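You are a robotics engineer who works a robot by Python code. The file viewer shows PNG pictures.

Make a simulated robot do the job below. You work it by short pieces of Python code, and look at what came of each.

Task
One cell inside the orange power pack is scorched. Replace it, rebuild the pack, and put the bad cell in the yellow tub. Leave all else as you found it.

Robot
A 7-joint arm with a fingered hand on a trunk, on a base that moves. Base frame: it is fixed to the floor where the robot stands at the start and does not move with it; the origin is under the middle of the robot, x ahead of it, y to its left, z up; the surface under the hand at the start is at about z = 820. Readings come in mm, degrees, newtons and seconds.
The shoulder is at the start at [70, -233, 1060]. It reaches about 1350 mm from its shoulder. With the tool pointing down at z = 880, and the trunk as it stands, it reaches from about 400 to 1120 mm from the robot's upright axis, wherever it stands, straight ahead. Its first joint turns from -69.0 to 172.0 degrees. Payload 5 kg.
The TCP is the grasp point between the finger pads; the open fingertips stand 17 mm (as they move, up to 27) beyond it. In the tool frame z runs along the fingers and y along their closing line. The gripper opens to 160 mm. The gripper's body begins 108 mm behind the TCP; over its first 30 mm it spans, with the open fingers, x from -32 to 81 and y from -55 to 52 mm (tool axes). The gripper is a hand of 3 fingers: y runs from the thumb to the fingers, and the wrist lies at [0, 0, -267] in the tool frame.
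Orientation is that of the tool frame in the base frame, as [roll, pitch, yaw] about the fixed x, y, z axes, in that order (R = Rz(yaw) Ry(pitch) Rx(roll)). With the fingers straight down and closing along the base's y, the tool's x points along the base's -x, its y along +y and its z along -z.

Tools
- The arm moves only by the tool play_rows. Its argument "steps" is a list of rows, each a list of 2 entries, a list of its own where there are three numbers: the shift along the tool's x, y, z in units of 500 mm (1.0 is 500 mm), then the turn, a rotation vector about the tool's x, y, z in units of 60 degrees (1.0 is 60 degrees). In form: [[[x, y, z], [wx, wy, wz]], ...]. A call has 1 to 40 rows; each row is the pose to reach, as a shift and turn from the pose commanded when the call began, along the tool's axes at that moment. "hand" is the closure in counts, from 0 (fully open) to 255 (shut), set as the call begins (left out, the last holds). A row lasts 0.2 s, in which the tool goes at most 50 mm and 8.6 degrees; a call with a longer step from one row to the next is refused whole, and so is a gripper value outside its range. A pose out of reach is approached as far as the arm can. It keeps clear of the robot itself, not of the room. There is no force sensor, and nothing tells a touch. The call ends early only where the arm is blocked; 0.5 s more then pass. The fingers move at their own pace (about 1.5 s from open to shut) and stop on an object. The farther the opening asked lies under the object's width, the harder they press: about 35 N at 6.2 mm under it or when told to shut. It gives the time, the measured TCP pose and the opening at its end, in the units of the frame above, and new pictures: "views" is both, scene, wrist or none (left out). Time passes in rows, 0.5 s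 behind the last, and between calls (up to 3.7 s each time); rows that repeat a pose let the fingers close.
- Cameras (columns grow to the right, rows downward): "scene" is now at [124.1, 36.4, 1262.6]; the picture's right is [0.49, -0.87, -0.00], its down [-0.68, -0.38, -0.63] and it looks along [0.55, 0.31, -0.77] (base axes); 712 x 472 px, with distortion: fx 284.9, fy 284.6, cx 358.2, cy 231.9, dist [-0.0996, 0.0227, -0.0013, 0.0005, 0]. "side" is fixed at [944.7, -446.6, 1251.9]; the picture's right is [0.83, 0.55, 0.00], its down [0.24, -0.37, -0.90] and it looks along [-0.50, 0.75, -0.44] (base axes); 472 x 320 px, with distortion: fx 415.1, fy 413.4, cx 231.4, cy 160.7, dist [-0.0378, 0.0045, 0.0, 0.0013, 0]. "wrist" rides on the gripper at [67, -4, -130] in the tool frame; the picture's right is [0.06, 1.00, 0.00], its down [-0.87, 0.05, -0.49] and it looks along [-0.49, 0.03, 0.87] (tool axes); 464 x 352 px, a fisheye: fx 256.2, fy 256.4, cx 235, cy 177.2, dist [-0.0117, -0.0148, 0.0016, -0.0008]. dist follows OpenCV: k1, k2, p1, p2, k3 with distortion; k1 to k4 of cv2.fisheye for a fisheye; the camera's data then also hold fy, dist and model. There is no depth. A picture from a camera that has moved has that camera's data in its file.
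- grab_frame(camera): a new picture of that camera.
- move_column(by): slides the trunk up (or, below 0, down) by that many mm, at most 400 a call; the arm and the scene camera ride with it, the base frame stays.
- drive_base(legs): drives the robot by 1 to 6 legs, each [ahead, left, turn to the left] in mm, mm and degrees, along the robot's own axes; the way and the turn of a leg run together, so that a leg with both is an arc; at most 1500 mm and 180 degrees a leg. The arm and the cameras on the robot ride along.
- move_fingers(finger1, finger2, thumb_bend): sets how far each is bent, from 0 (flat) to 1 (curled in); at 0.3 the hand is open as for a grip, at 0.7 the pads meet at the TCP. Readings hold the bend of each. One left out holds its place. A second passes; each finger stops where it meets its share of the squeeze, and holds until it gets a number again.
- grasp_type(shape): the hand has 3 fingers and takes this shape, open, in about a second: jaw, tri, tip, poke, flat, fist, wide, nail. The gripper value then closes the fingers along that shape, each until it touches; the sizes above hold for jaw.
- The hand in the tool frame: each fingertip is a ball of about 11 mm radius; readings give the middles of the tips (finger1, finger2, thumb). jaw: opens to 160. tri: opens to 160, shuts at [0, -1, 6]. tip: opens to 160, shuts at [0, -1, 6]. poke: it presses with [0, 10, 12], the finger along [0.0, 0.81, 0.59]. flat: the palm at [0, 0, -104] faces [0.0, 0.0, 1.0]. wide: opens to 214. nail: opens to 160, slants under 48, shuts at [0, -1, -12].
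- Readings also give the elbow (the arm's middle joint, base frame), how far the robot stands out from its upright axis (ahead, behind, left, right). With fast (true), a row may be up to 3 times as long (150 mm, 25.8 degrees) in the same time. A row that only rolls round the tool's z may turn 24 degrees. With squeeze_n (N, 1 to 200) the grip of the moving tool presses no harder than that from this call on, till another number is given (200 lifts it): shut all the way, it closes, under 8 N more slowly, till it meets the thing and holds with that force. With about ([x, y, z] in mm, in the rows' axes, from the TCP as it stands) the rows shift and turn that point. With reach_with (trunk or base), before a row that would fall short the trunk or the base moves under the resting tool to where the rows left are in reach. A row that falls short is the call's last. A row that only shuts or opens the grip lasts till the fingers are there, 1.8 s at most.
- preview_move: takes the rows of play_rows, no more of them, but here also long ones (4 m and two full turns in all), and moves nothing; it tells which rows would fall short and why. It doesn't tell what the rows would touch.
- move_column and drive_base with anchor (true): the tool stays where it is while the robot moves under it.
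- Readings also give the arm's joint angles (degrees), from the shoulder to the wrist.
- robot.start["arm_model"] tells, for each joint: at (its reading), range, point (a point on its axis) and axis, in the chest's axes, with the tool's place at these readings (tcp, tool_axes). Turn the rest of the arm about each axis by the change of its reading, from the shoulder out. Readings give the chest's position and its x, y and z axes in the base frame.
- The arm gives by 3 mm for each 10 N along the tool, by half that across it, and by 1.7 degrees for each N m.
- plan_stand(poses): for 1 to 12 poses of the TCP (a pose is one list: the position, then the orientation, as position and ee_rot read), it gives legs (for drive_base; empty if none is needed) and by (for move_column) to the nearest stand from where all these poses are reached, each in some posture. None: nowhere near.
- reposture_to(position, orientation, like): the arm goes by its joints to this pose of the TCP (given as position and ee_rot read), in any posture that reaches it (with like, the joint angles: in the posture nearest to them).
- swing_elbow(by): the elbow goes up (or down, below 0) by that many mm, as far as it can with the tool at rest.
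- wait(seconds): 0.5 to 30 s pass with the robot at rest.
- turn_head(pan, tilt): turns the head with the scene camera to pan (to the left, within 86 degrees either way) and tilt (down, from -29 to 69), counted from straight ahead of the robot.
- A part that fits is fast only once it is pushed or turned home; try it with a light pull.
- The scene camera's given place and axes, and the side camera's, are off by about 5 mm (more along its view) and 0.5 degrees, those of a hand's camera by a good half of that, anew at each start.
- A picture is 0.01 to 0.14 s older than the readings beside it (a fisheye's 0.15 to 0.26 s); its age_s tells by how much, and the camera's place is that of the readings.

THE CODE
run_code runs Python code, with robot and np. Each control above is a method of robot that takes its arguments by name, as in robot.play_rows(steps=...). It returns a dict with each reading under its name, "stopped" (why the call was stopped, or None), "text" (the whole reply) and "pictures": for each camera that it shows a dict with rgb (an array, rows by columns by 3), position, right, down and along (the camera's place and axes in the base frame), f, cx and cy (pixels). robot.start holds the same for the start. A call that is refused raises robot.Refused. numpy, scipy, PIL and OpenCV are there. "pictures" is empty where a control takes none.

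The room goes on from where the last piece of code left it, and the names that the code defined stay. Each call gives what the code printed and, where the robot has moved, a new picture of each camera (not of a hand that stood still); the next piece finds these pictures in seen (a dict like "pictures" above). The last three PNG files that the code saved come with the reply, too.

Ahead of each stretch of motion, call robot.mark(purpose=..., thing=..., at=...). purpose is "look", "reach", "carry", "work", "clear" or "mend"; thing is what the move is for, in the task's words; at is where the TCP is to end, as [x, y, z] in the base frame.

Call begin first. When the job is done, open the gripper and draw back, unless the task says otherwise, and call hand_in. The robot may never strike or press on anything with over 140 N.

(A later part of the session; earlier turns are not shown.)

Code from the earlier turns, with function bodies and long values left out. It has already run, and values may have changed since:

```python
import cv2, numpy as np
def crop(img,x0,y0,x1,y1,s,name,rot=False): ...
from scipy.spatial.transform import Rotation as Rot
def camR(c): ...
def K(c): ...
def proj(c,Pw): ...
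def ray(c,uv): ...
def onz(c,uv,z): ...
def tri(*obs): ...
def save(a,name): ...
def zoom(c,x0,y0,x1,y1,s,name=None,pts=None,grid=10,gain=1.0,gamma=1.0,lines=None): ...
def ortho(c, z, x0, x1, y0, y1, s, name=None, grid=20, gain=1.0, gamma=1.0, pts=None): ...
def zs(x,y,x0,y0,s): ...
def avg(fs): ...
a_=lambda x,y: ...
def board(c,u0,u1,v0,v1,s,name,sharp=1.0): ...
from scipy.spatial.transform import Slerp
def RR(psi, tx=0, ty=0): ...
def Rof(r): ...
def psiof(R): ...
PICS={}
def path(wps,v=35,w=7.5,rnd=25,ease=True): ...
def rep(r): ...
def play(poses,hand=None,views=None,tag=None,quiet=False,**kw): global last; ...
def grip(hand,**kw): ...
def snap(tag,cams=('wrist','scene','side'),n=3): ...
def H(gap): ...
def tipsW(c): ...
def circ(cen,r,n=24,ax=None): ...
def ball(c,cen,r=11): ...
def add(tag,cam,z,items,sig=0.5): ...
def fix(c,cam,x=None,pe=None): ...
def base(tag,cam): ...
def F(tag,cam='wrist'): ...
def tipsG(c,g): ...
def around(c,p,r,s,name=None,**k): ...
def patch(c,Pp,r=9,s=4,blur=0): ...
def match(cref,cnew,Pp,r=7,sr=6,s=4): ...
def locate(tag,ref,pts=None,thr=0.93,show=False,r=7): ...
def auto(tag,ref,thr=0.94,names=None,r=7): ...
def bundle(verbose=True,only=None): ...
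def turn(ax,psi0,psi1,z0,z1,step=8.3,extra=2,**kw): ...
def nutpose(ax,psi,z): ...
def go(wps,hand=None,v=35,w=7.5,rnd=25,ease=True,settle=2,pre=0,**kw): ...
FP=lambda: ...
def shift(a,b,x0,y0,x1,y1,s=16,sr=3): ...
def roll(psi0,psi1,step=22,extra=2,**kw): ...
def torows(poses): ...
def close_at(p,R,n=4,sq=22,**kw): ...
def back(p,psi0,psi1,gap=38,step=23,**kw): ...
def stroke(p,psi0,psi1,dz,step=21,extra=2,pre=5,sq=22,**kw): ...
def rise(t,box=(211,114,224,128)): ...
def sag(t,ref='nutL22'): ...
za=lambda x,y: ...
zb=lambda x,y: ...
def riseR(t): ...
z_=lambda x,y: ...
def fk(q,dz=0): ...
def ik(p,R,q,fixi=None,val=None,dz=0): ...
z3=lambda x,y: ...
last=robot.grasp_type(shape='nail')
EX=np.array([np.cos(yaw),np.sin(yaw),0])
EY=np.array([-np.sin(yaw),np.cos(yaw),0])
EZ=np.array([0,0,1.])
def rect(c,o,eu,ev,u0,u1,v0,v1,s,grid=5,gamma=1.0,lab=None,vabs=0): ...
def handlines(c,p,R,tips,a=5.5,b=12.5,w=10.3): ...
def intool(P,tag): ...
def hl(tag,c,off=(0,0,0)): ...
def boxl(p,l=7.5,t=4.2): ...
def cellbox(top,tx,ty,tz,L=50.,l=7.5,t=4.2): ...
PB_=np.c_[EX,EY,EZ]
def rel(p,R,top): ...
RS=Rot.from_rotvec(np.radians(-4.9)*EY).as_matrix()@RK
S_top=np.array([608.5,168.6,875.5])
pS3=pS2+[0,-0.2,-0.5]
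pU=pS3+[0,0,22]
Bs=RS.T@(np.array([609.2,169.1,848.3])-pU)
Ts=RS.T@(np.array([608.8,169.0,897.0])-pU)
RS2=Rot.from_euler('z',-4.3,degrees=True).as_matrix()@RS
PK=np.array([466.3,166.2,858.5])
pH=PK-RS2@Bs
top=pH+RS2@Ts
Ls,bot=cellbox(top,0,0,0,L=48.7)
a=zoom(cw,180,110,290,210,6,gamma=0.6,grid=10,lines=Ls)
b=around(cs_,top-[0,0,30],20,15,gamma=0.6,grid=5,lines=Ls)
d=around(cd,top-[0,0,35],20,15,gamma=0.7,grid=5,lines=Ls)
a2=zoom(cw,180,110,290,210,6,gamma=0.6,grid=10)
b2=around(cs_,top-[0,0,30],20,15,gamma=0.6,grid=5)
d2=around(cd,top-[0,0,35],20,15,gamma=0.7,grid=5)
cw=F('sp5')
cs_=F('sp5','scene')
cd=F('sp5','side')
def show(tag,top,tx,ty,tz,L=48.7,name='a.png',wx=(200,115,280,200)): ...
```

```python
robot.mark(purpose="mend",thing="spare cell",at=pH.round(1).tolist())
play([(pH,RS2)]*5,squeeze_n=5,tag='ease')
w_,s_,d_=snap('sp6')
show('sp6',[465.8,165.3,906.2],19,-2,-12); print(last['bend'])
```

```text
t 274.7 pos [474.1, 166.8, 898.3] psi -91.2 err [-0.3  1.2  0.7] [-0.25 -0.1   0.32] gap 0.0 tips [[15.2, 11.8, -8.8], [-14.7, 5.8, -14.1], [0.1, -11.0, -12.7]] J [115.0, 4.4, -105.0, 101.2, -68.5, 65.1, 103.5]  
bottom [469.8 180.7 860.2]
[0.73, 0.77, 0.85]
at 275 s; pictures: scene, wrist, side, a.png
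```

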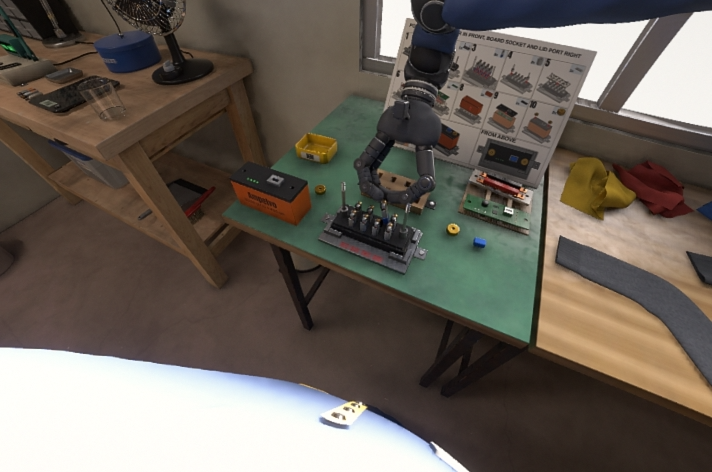

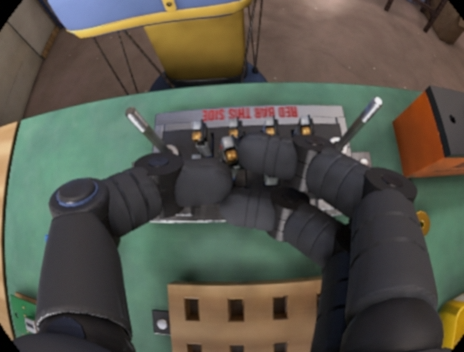

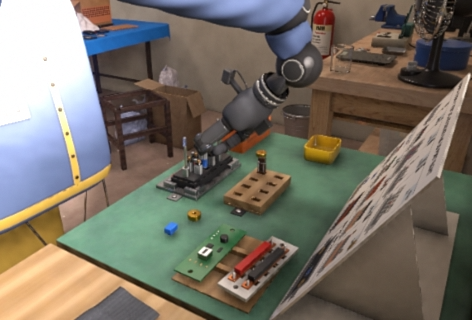

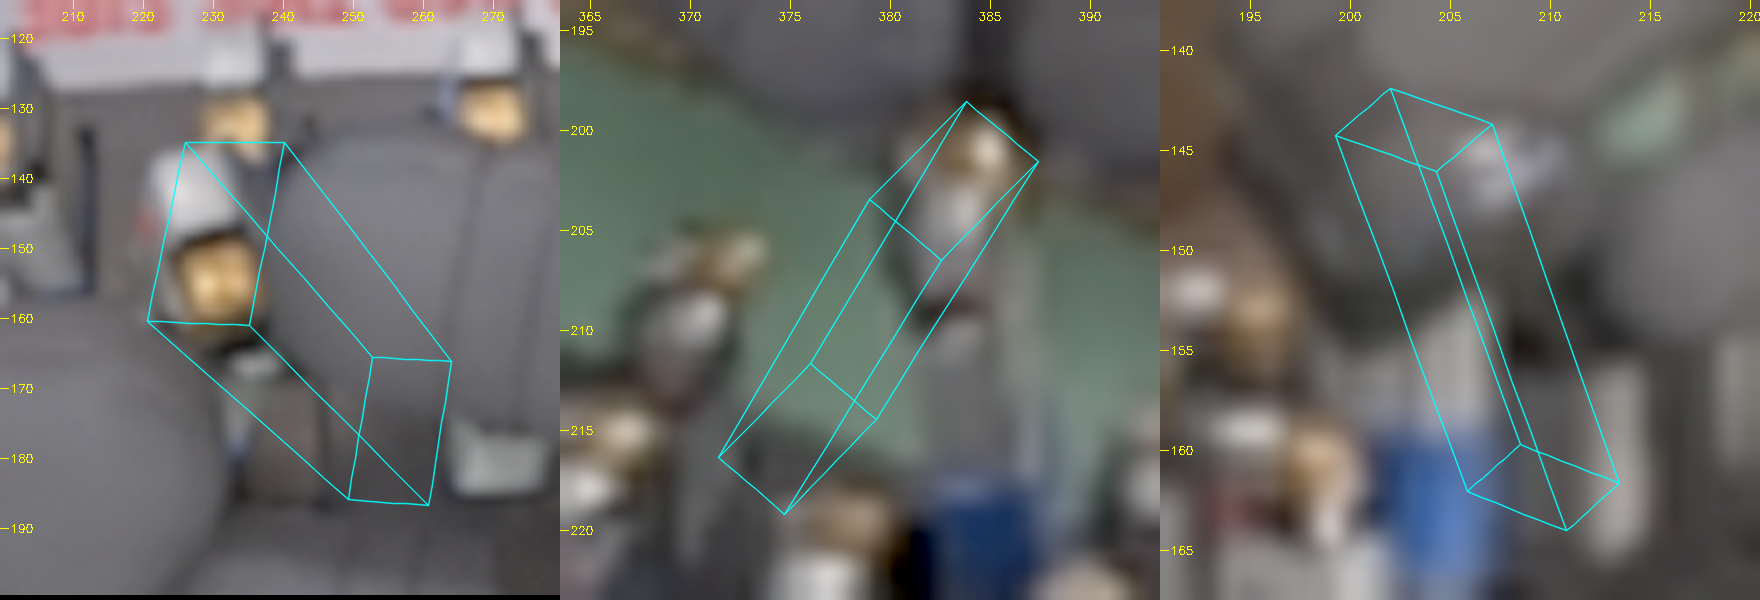

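```python
w_,s_,d_=snap('sp7')
r=robot.grab_frame(camera='wrist'); print({k:r.get(k) for k in ('t','fingertips','bend','finger_gap')}); print(r['text'][:400])
for k,b in (('wrist',(215,130,250,170)),('scene',(378,198,392,226)),('side',(198,152,210,168))):
    print(k,shift(PICS['sp6'][k],PICS['sp7'][k],*b,4))
cw=F('sp7'); cs_=F('sp7','scene'); cd=F('sp7','side')
print('silver',tri((cw,np.array([227.,142.])),(cs_,np.array([383.5,204.3]))))
print('brass',tri((cw,np.array([230.7,154.5])),(cs_,np.array([384.5,201.3]))))
print('blue',tri((cd,np.array([204.,163.])),(cs_,np.array([385.,220.5]))))
show('sp7',[465.8,165.8,906.2],-9,0,15)
```

```text
{'t': None, 'fingertips': None, 'bend': None, 'finger_gap': None}
taken
wrist (0.0, 0.0)
scene (0.0, 0.0)
side (0.0, 0.0)
silver (array([462.5, 163.2, 905.7]), [[-0.2, 0.1], [-0.1, -0.0]])
brass (array([469.8, 165.1, 906. ]), [[-0.8, 0.3], [-0.2, -0.0]])
blue (array([467.5, 160.6, 862.9]), [[-1.1, 0.9], [-0.6, -1.4]])
bottom [468.2 158.6 858.1]
at 275 s; pictures: a.png
```

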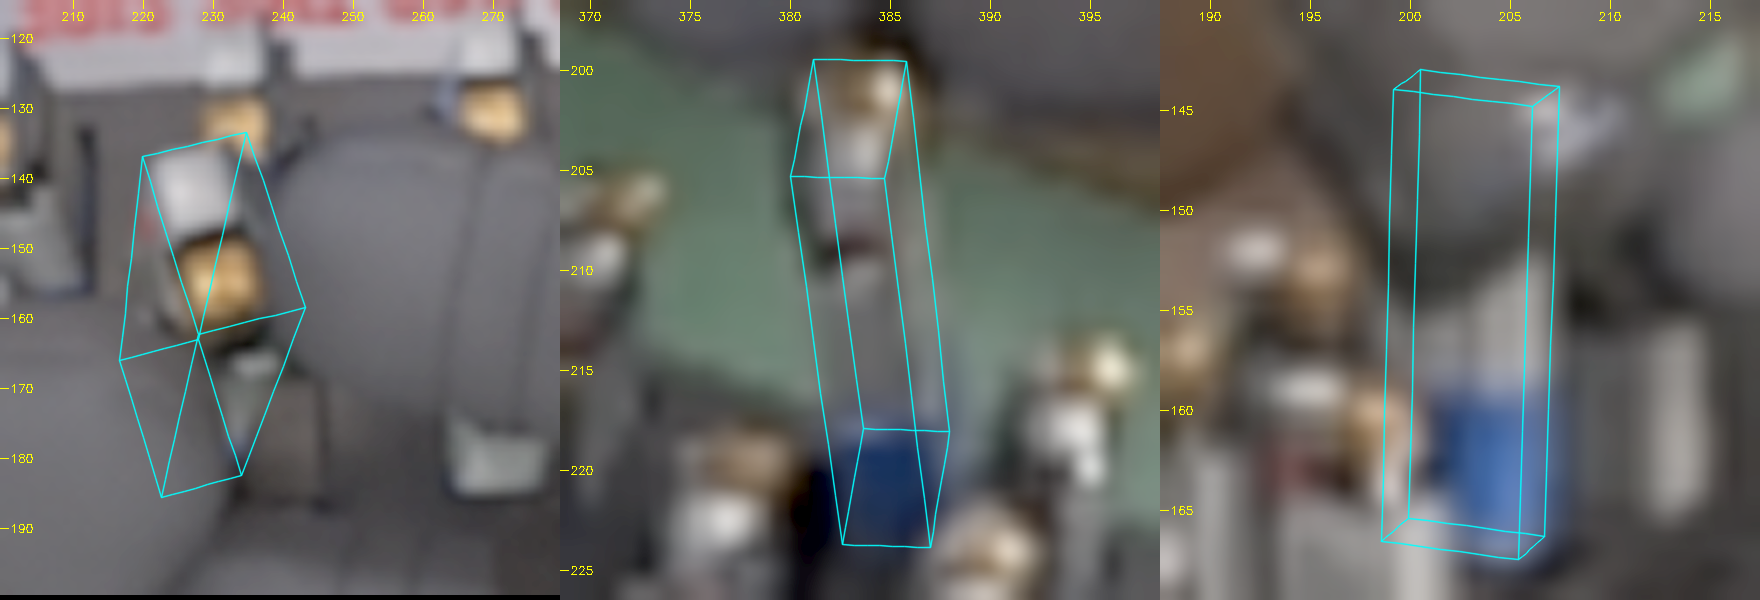

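```python
o=np.array([466.3,166.2,851.])
a=rect(cw,o,-EY,EX,-34,34,-36,22,12,grid=5,gamma=0.5,lab='sp7 z851'); 
a2=rect(F('cell13'),o,-EY,EX,-34,34,-36,22,12,grid=5,gamma=0.5,lab='cell13 z851')
save(np.hstack([a,a2]),'a.png')
a=rect(F('cell13','scene'),o,-EY,EX,-34,34,-36,22,12,grid=5,gamma=0.5,lab='scene z851'); a2=rect(F('cell13','side'),o,-EY,EX,-34,34,-36,22,12,grid=5,gamma=0.5,lab='side z851')
save(np.hstack([a,a2]),'b.png')
bot=show('sp7',[466.2,165.7,905.9],-8.5,-0.5,15.5,name='c.png')
```

```text
bottom [468.9 159.  857.7]
at 275 s; pictures: a.png, b.png, c.png
```

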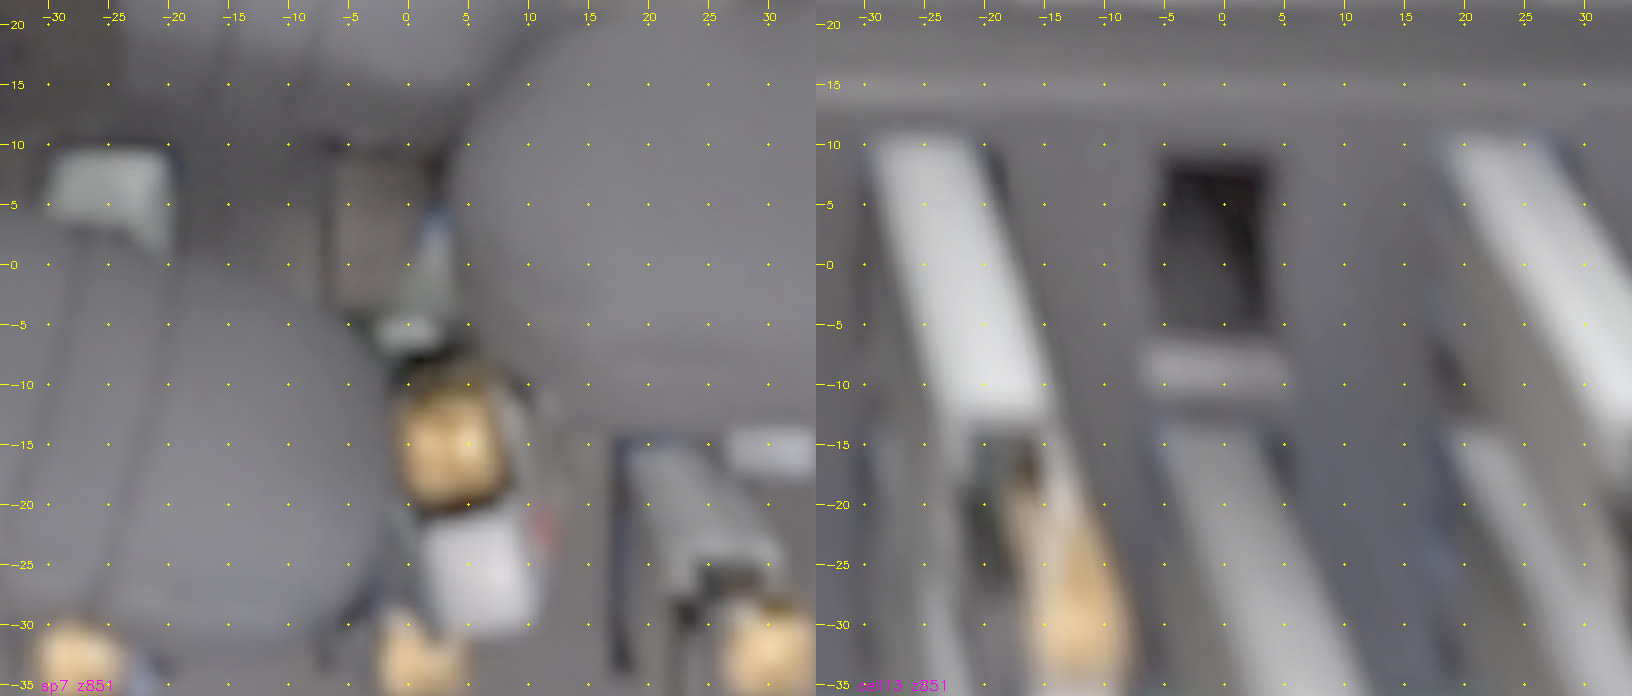

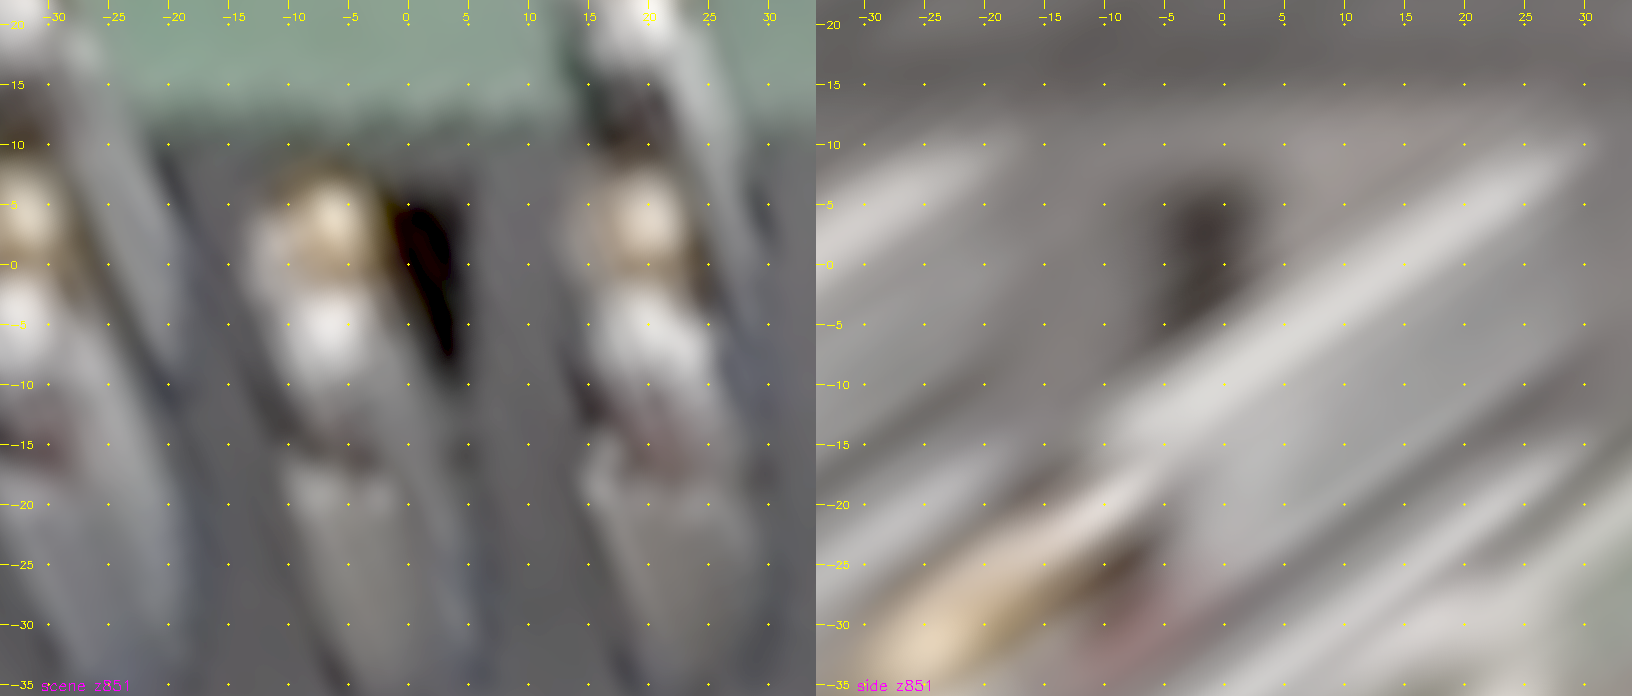

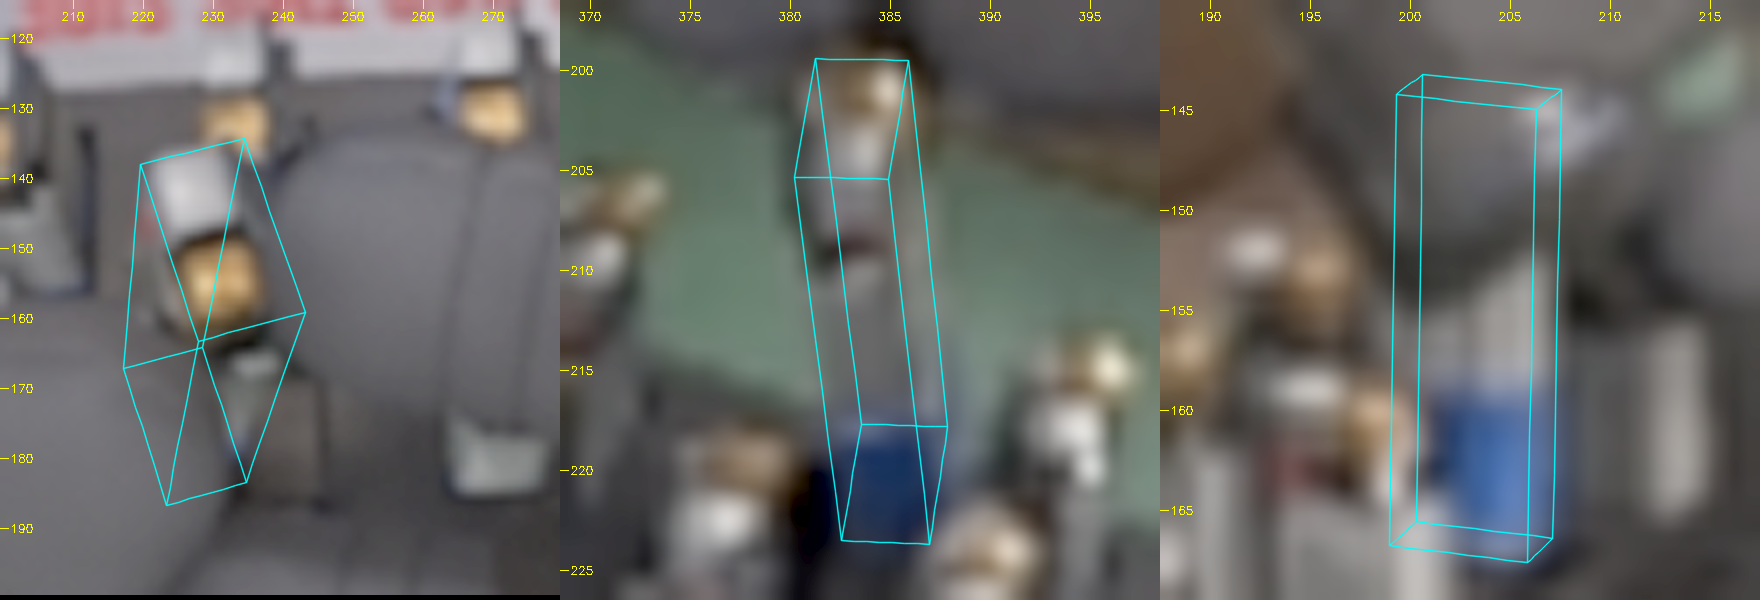

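```python
def Rcell(tx,ty,tz): return Rot.from_euler('z',3.3+tz,degrees=True).as_matrix()@Rot.from_rotvec(np.radians([tx,ty,0])).as_matrix()
top7=np.array([466.2,165.7,905.9]); Rc7=Rcell(-7.8,-1.8,15.5)
print('foot',top7-50*Rc7[:,2])
Rfix=Rcell(0,0,0)@Rc7.T
RS3=Rfix@RS2
Ts3=RS2.T@(top7-pH); Bs3=RS2.T@(top7-50*Rc7[:,2]-pH)
POCK=np.array([466.9,167.0,849.])
def handpts(p,R,tips):
    out=[]
    for t,sg,r,hw in zip(tips,(1,1,-1),(11,11,11.7),(13,13,15)):
        t=np.array(t,float); k1=t+[0,sg*23.2,-12.5]; k2=t+[0,sg*46,-46.5]
        for a,b in ((t,k1),(k1,k2)):
            for s in np.linspace(0,1,9): out.append((p+R@(a+(b-a)*s),r,'link%d'%len(out)))
        for k,nm in ((k1,'k1'),(k2,'k2')):
            for an in np.linspace(0,2*np.pi,16,endpoint=False):
                for sx in (-1,1): out.append((p+R@(k+[sx*hw,(r+.5)*np.cos(an),(r+.5)*np.sin(an)]),0,nm+('t' if sg<0 else 'f')))
    return out
def clear(p,R,tips,T=881.0):
    res={}
    obs={('c%d%d'%(i,j)):(POCK*[1,1,0]+i*24*EY+j*24*EX,(7.75,4.3),T) for i in(-1,0,1,2) for j in (-1,0) if (i,j)!=(0,0)}
    obs['studR']=(POCK*[1,1,0]-12*EX-48*EY,(2.5,2.5),934.5); obs['studL']=(POCK*[1,1,0]-12*EX+72*EY,(2.5,2.5),934.5)
    obs['tray']=(POCK*[1,1,0]-12*EX+12*EY,(27,74),849.5)
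    for n,(c0,h,zt) in obs.items():
        best=(1e9,'')
        for P,r,nm in handpts(p,R,tips):
            d=PB_.T@(P-c0); q=np.array([abs(d[0])-h[0],abs(d[1])-h[1],P[2]-zt]); dist=np.linalg.norm(np.maximum(q,0))+min(q.max(),0)-r
            if dist<best[0]: best=(round(float(dist),1),nm)
        res[n]=best
    return {k:v for k,v in res.items() if v[0]<8}
tips7=np.array(last['fingertips'])
for zt in (900,892,888,885,882):
    p_=np.array([*POCK[:2],zt])-RS3@Ts3
    print(zt,p_.round(1),clear(p_,RS3,tips7))
print(Rot.from_matrix(Rfix).as_rotvec(degrees=True), RS3[:,2])
```

```text
foot [469.86862376 159.78187411 856.38720382]
900 [474.4 165.9 891.2] {'c-10': (7.9, 'link164'), 'studR': (4.7, 'k1t')}
892 [474.4 165.9 883.2] {'c-10': (0.6, 'link164'), 'studR': (4.7, 'k1t')}
888 [474.4 165.9 879.2] {'c-10': (-2.8, 'link165'), 'c10': (7.1, 'link0'), 'studR': (4.7, 'k1t')}
885 [474.4 165.9 876.2] {'c-10': (-5.1, 'link165'), 'c10': (4.5, 'link1'), 'studR': (4.7, 'k1t')}
882 [474.4 165.9 873.2] {'c-10': (-6.7, 'link165'), 'c10': (2.0, 'link1'), 'studR': (4.7, 'k1t')}
[  7.33270273   3.27157391 -15.474717  ] [-0.70270428  0.22953109 -0.67344056]
at 275 s; pictures: none, as the robot has not moved
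```

```python
pI=np.array([*POCK[:2],854.0])-RS3@Bs3
print(pI)
robot.mark(purpose="carry",thing="spare cell",at=[474.5,166.0,874.0])
go([(pI,RS3,5)],w=3,settle=4,tag='square')
w_,s_,d_=snap('sp8')
top=pI+RS3@Ts3
show('sp8',top,0,0,0,L=50)
cw=F('sp8'); cs_=F('sp8','scene'); cd=F('sp8','side')
PL=[boxl(POCK,9,5.5)]
a=zoom(cw,200,115,280,200,7,gamma=0.55,grid=10,lines=PL)
b=around(cs_,POCK+[0,0,15],15,20,gamma=0.6,grid=5,lines=PL)[:595]; d=around(cd,POCK+[0,0,15],15,20,gamma=0.7,grid=5,lines=PL)[:595]
save(np.hstack([a,b,d]),'b.png')
```

```text
[474.39238795 165.87640237 895.17103379]
t 276.8 pos [474.8, 167.1, 896.2] psi -106.9 err [0.4 1.2 1. ] [-0.03 -0.24  0.01] gap 0.0 tips [[15.2, 11.8, -8.8], [-15.0, 5.0, -12.9], [-0.2, -11.8, -13.3]] J [103.6, 16.5, -94.4, 107.8, -60.4, 55.1, 122.7]  
bottom [466.9 167.  854. ]
at 277 s; pictures: scene, wrist, side, a.png, b.png
```

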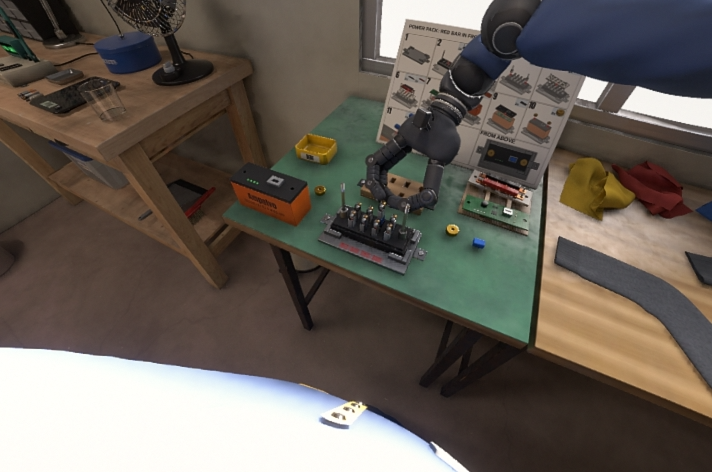

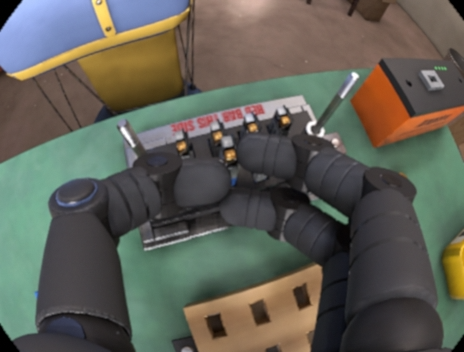

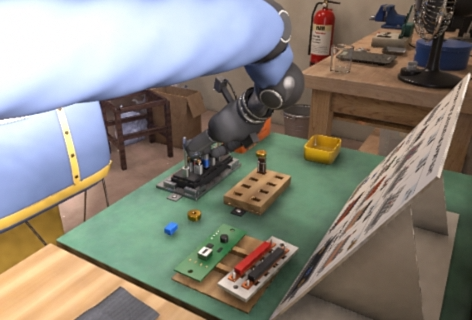

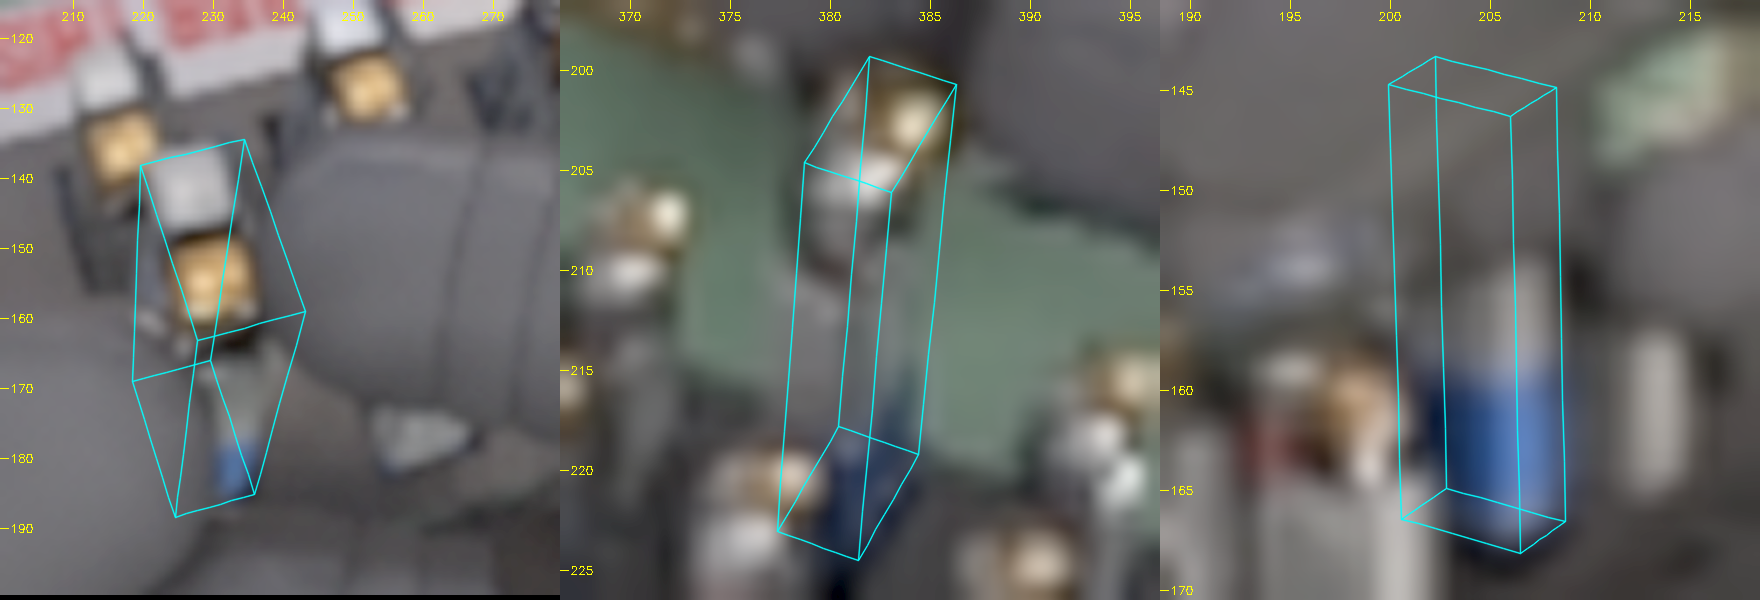

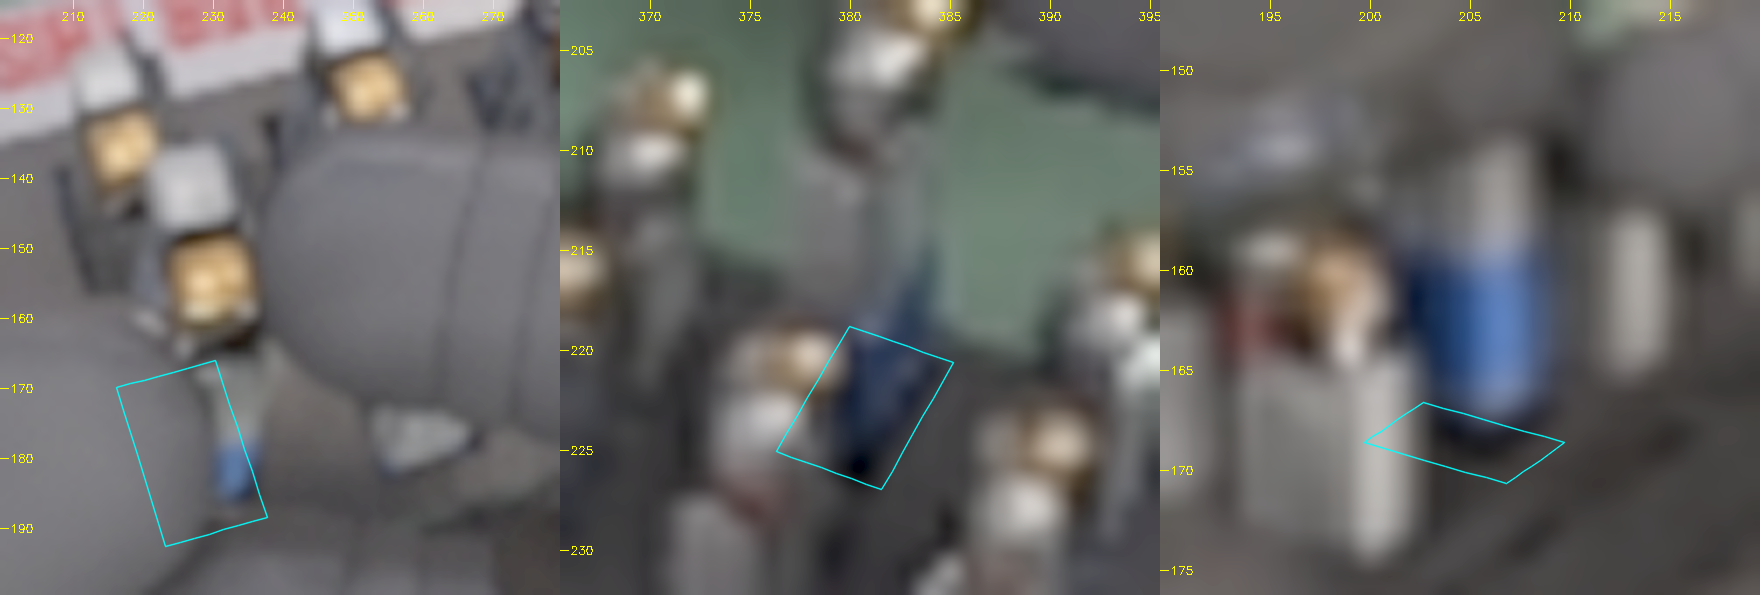

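```python
a=rect(cw,POCK,-EY,EX,-34,34,-36,22,12,grid=5,gamma=0.5,lab='sp8 z849'); 
a2=rect(cw,POCK+[0,0,5],-EY,EX,-34,34,-36,22,12,grid=5,gamma=0.5,lab='sp8 z854')
a3=rect(F('sp7'),POCK,-EY,EX,-34,34,-36,22,12,grid=5,gamma=0.5,lab='sp7 z849'); 
a4=rect(cw,POCK+[0,0,31.5],-EY,EX,-34,34,-36,22,12,grid=5,gamma=0.5,lab='sp8 z880.5')
save(np.vstack([np.hstack([a,a2]),np.hstack([a3,a4])]),'a.png')
ims=[rect(F(t,'side'),POCK+7.75*EX-[0,0,849],EY,EZ,-35,35,838,885,11,lab=t,gamma=.7) for t in ('cell13','sp8')]
ims2=[rect(F(t,'scene'),POCK-4.3*EY-[0,0,849],EX,EZ,-35,35,838,885,11,lab=t,gamma=.6) for t in ('cell13','sp8')]
save(np.vstack([np.hstack(ims),np.hstack(ims2)]),'b.png')
print(PICS['sp8']['scene']['position'],PICS['sp7']['scene']['position'],shift(PICS['sp7']['scene'],PICS['sp8']['scene'],338,240,385,262,3))
```

```text
[ 124.6   36.  1264.2] [ 124.4   37.  1261.9] (-1.33, 0.33)
at 277 s; pictures: a.png, b.png
```

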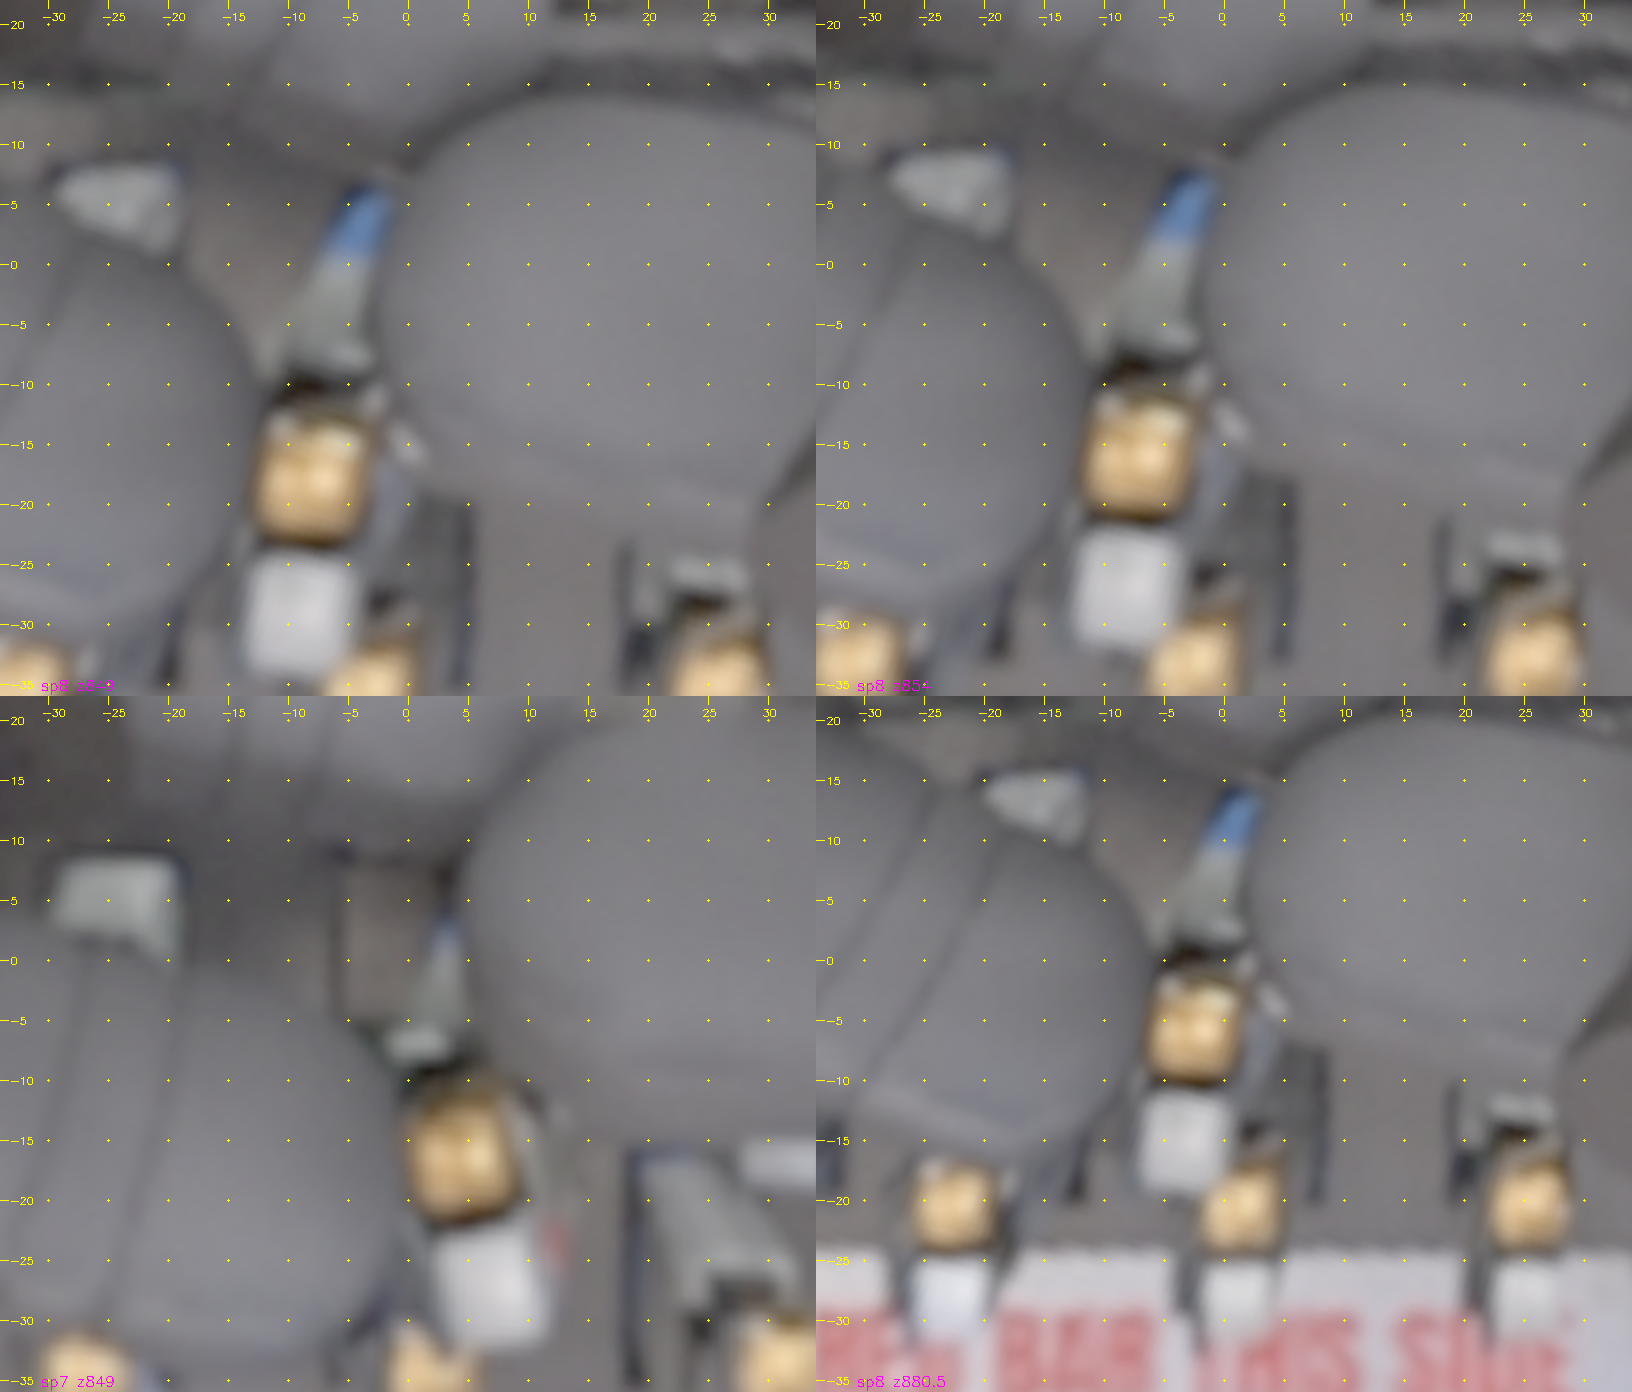

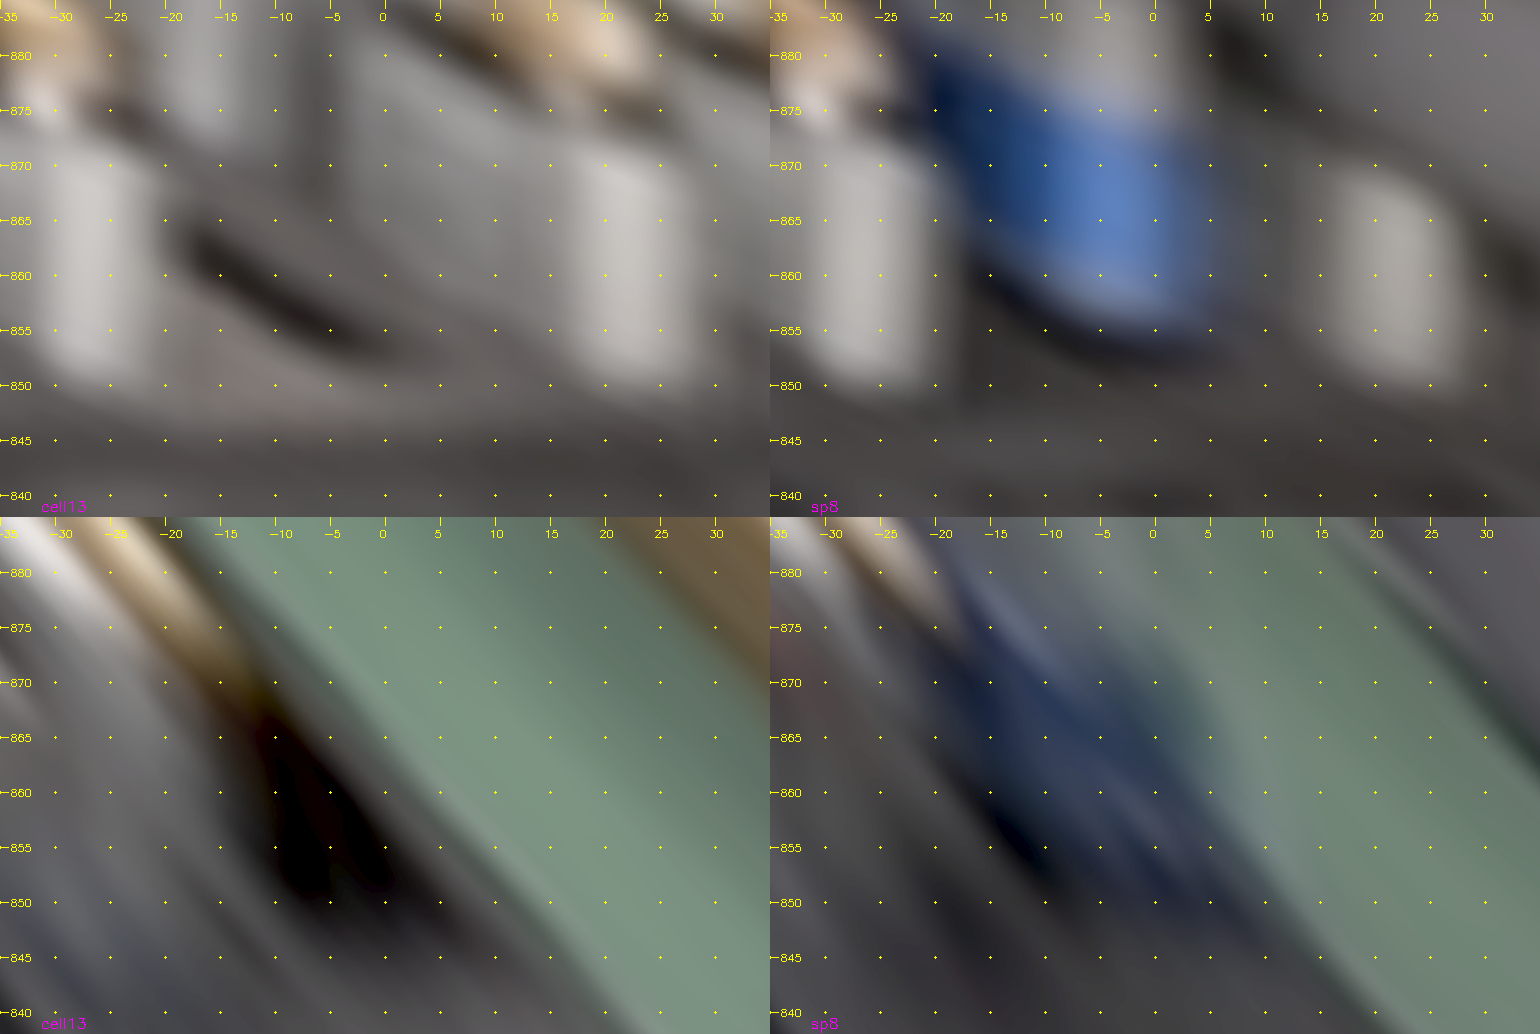

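```python
pJ=pI+0.3*EX+[0,0,-11]
go([(pJ,RS3,2.5)],settle=3,tag='insert1')
w_,s_,d_=snap('sp9')
top=pJ+RS3@Ts3
show('sp9',top,0,0,0,L=43)
```

```text
t 278.5 pos [474.2, 165.6, 886.3] psi -106.8 err [-0.5 -0.3  2.1] [-0.03 -0.24  0.11] gap 0.0 tips [[15.2, 11.8, -8.8], [-15.0, 5.0, -12.9], [-0.2, -11.8, -13.3]] J [102.9, 16.5, -94.9, 107.9, -60.3, 54.3, 122.2]  
bottom [467.2 167.  850. ]
at 279 s; pictures: scene, wrist, side, a.png
```

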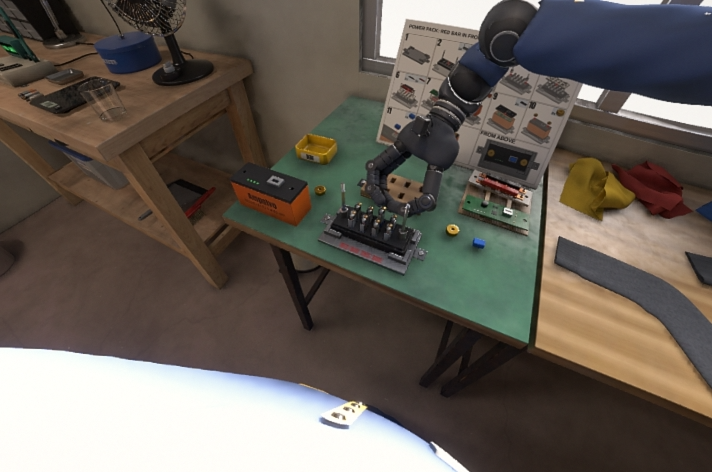

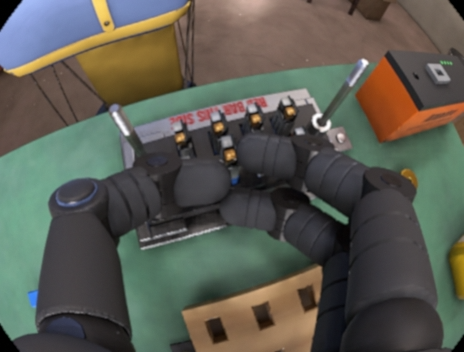

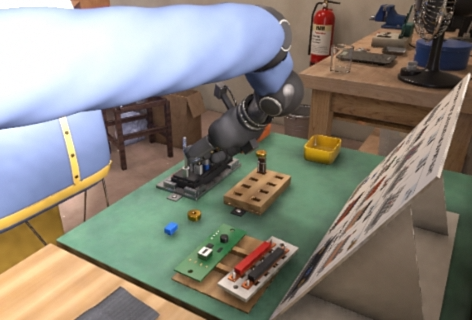

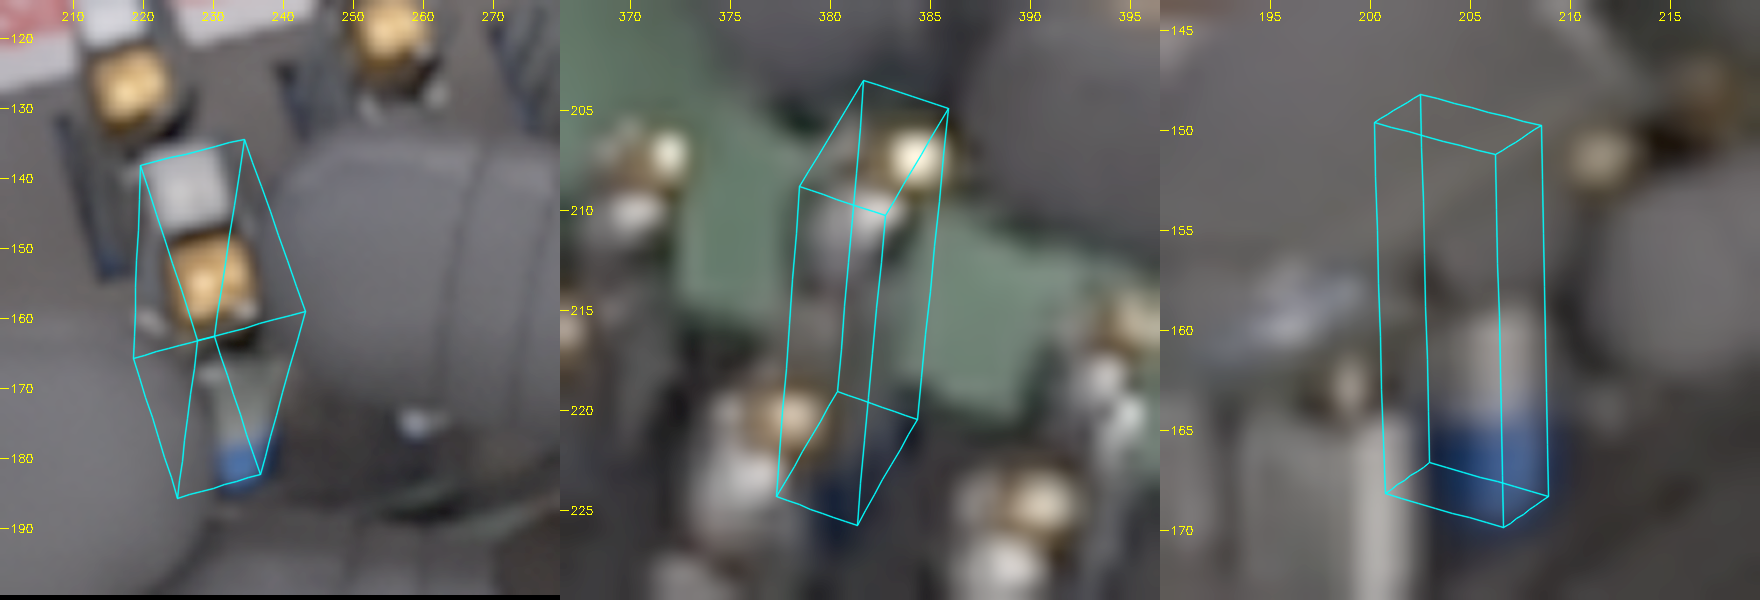

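```python
tips4=np.array([[15.1,11.7,-11.0],[-15.5,4.4,-13.6],[0.3,-12.6,-13.1]])
sl=Slerp([0,1],Rot.from_matrix(np.array([RS3,RS2])))
XY=np.array([*(POCK+0.3*EX)[:2],0])
print(Ts,Ts3)
def posef(f,zt):
    R_=sl(f).as_matrix(); T_=Ts3*(1-f)+Ts*f
    return XY+[0,0,zt]-R_@T_,R_
for f,zt in ((0,893),(0.15,891),(0.4,888.5),(0.7,886),(0.85,884),(1,883),(1,882),(0.85,882)):
    p_,R_=posef(f,zt); print(f,zt,p_.round(1),clear(p_,R_,tips7*(1-f)+tips4*f))
```

```text
[12.73705051 -0.60144856 -1.17643051] [11.5914234  -0.89944969 -0.42295028]
0 893 [474.7 165.9 884.2] {'c-10': (1.6, 'link164'), 'studR': (4.9, 'k1t')}
0.15 891 [474.8 166.  882.1] {'c-10': (0.4, 'link164'), 'studR': (6.3, 'k1t')}
0.4 888.5 [475.1 166.1 879.4] {'c-10': (-0.5, 'link164'), 'c10': (6.8, 'link1')}
0.7 886 [475.4 166.3 876.6] {'c-10': (-0.7, 'link164'), 'c10': (3.7, 'link1')}
0.85 884 [475.5 166.4 874.5] {'c-10': (-0.9, 'link165'), 'c10': (1.5, 'link1')}
1 883 [475.7 166.5 873.4] {'c-10': (-0.5, 'link165'), 'c10': (0.3, 'link1')}
1 882 [475.7 166.5 872.4] {'c-10': (-0.9, 'link165'), 'c10': (-0.7, 'link1')}
0.85 882 [475.5 166.4 872.5] {'c-10': (-1.7, 'link165'), 'c10': (-0.3, 'link1')}
at 279 s; pictures: none, as the robot has not moved
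```

```python
wp=[]
for f,zt,dx in ((0.3,891,0.1),(0.65,888.5,0.3),(0.92,886,0.5),(1,883.3,0.5)):
    p_,R_=posef(f,zt); wp.append((p_+dx*EX,R_,3))
go(wp,w=3.5,rnd=1,settle=3,tag='insert2')
w_,s_,d_=snap('sp10')
show('sp10',XY+[0,0,883.3]+0.5*EX,0,0,0,L=34)
```

```text
t 280.5 pos [476.4, 167.2, 874.8] psi -91.6 err [0.2 0.7 1.1] [-0.14 -0.41 -0.02] gap 0.0 tips [[14.5, 10.9, -10.0], [-15.0, 5.0, -12.9], [-0.2, -12.1, -11.9]] J [113.2, 4.1, -105.8, 101.2, -67.7, 63.0, 103.7]  
bottom [467.7 167.  849.3]
at 280 s; pictures: scene, wrist, side, a.png
```

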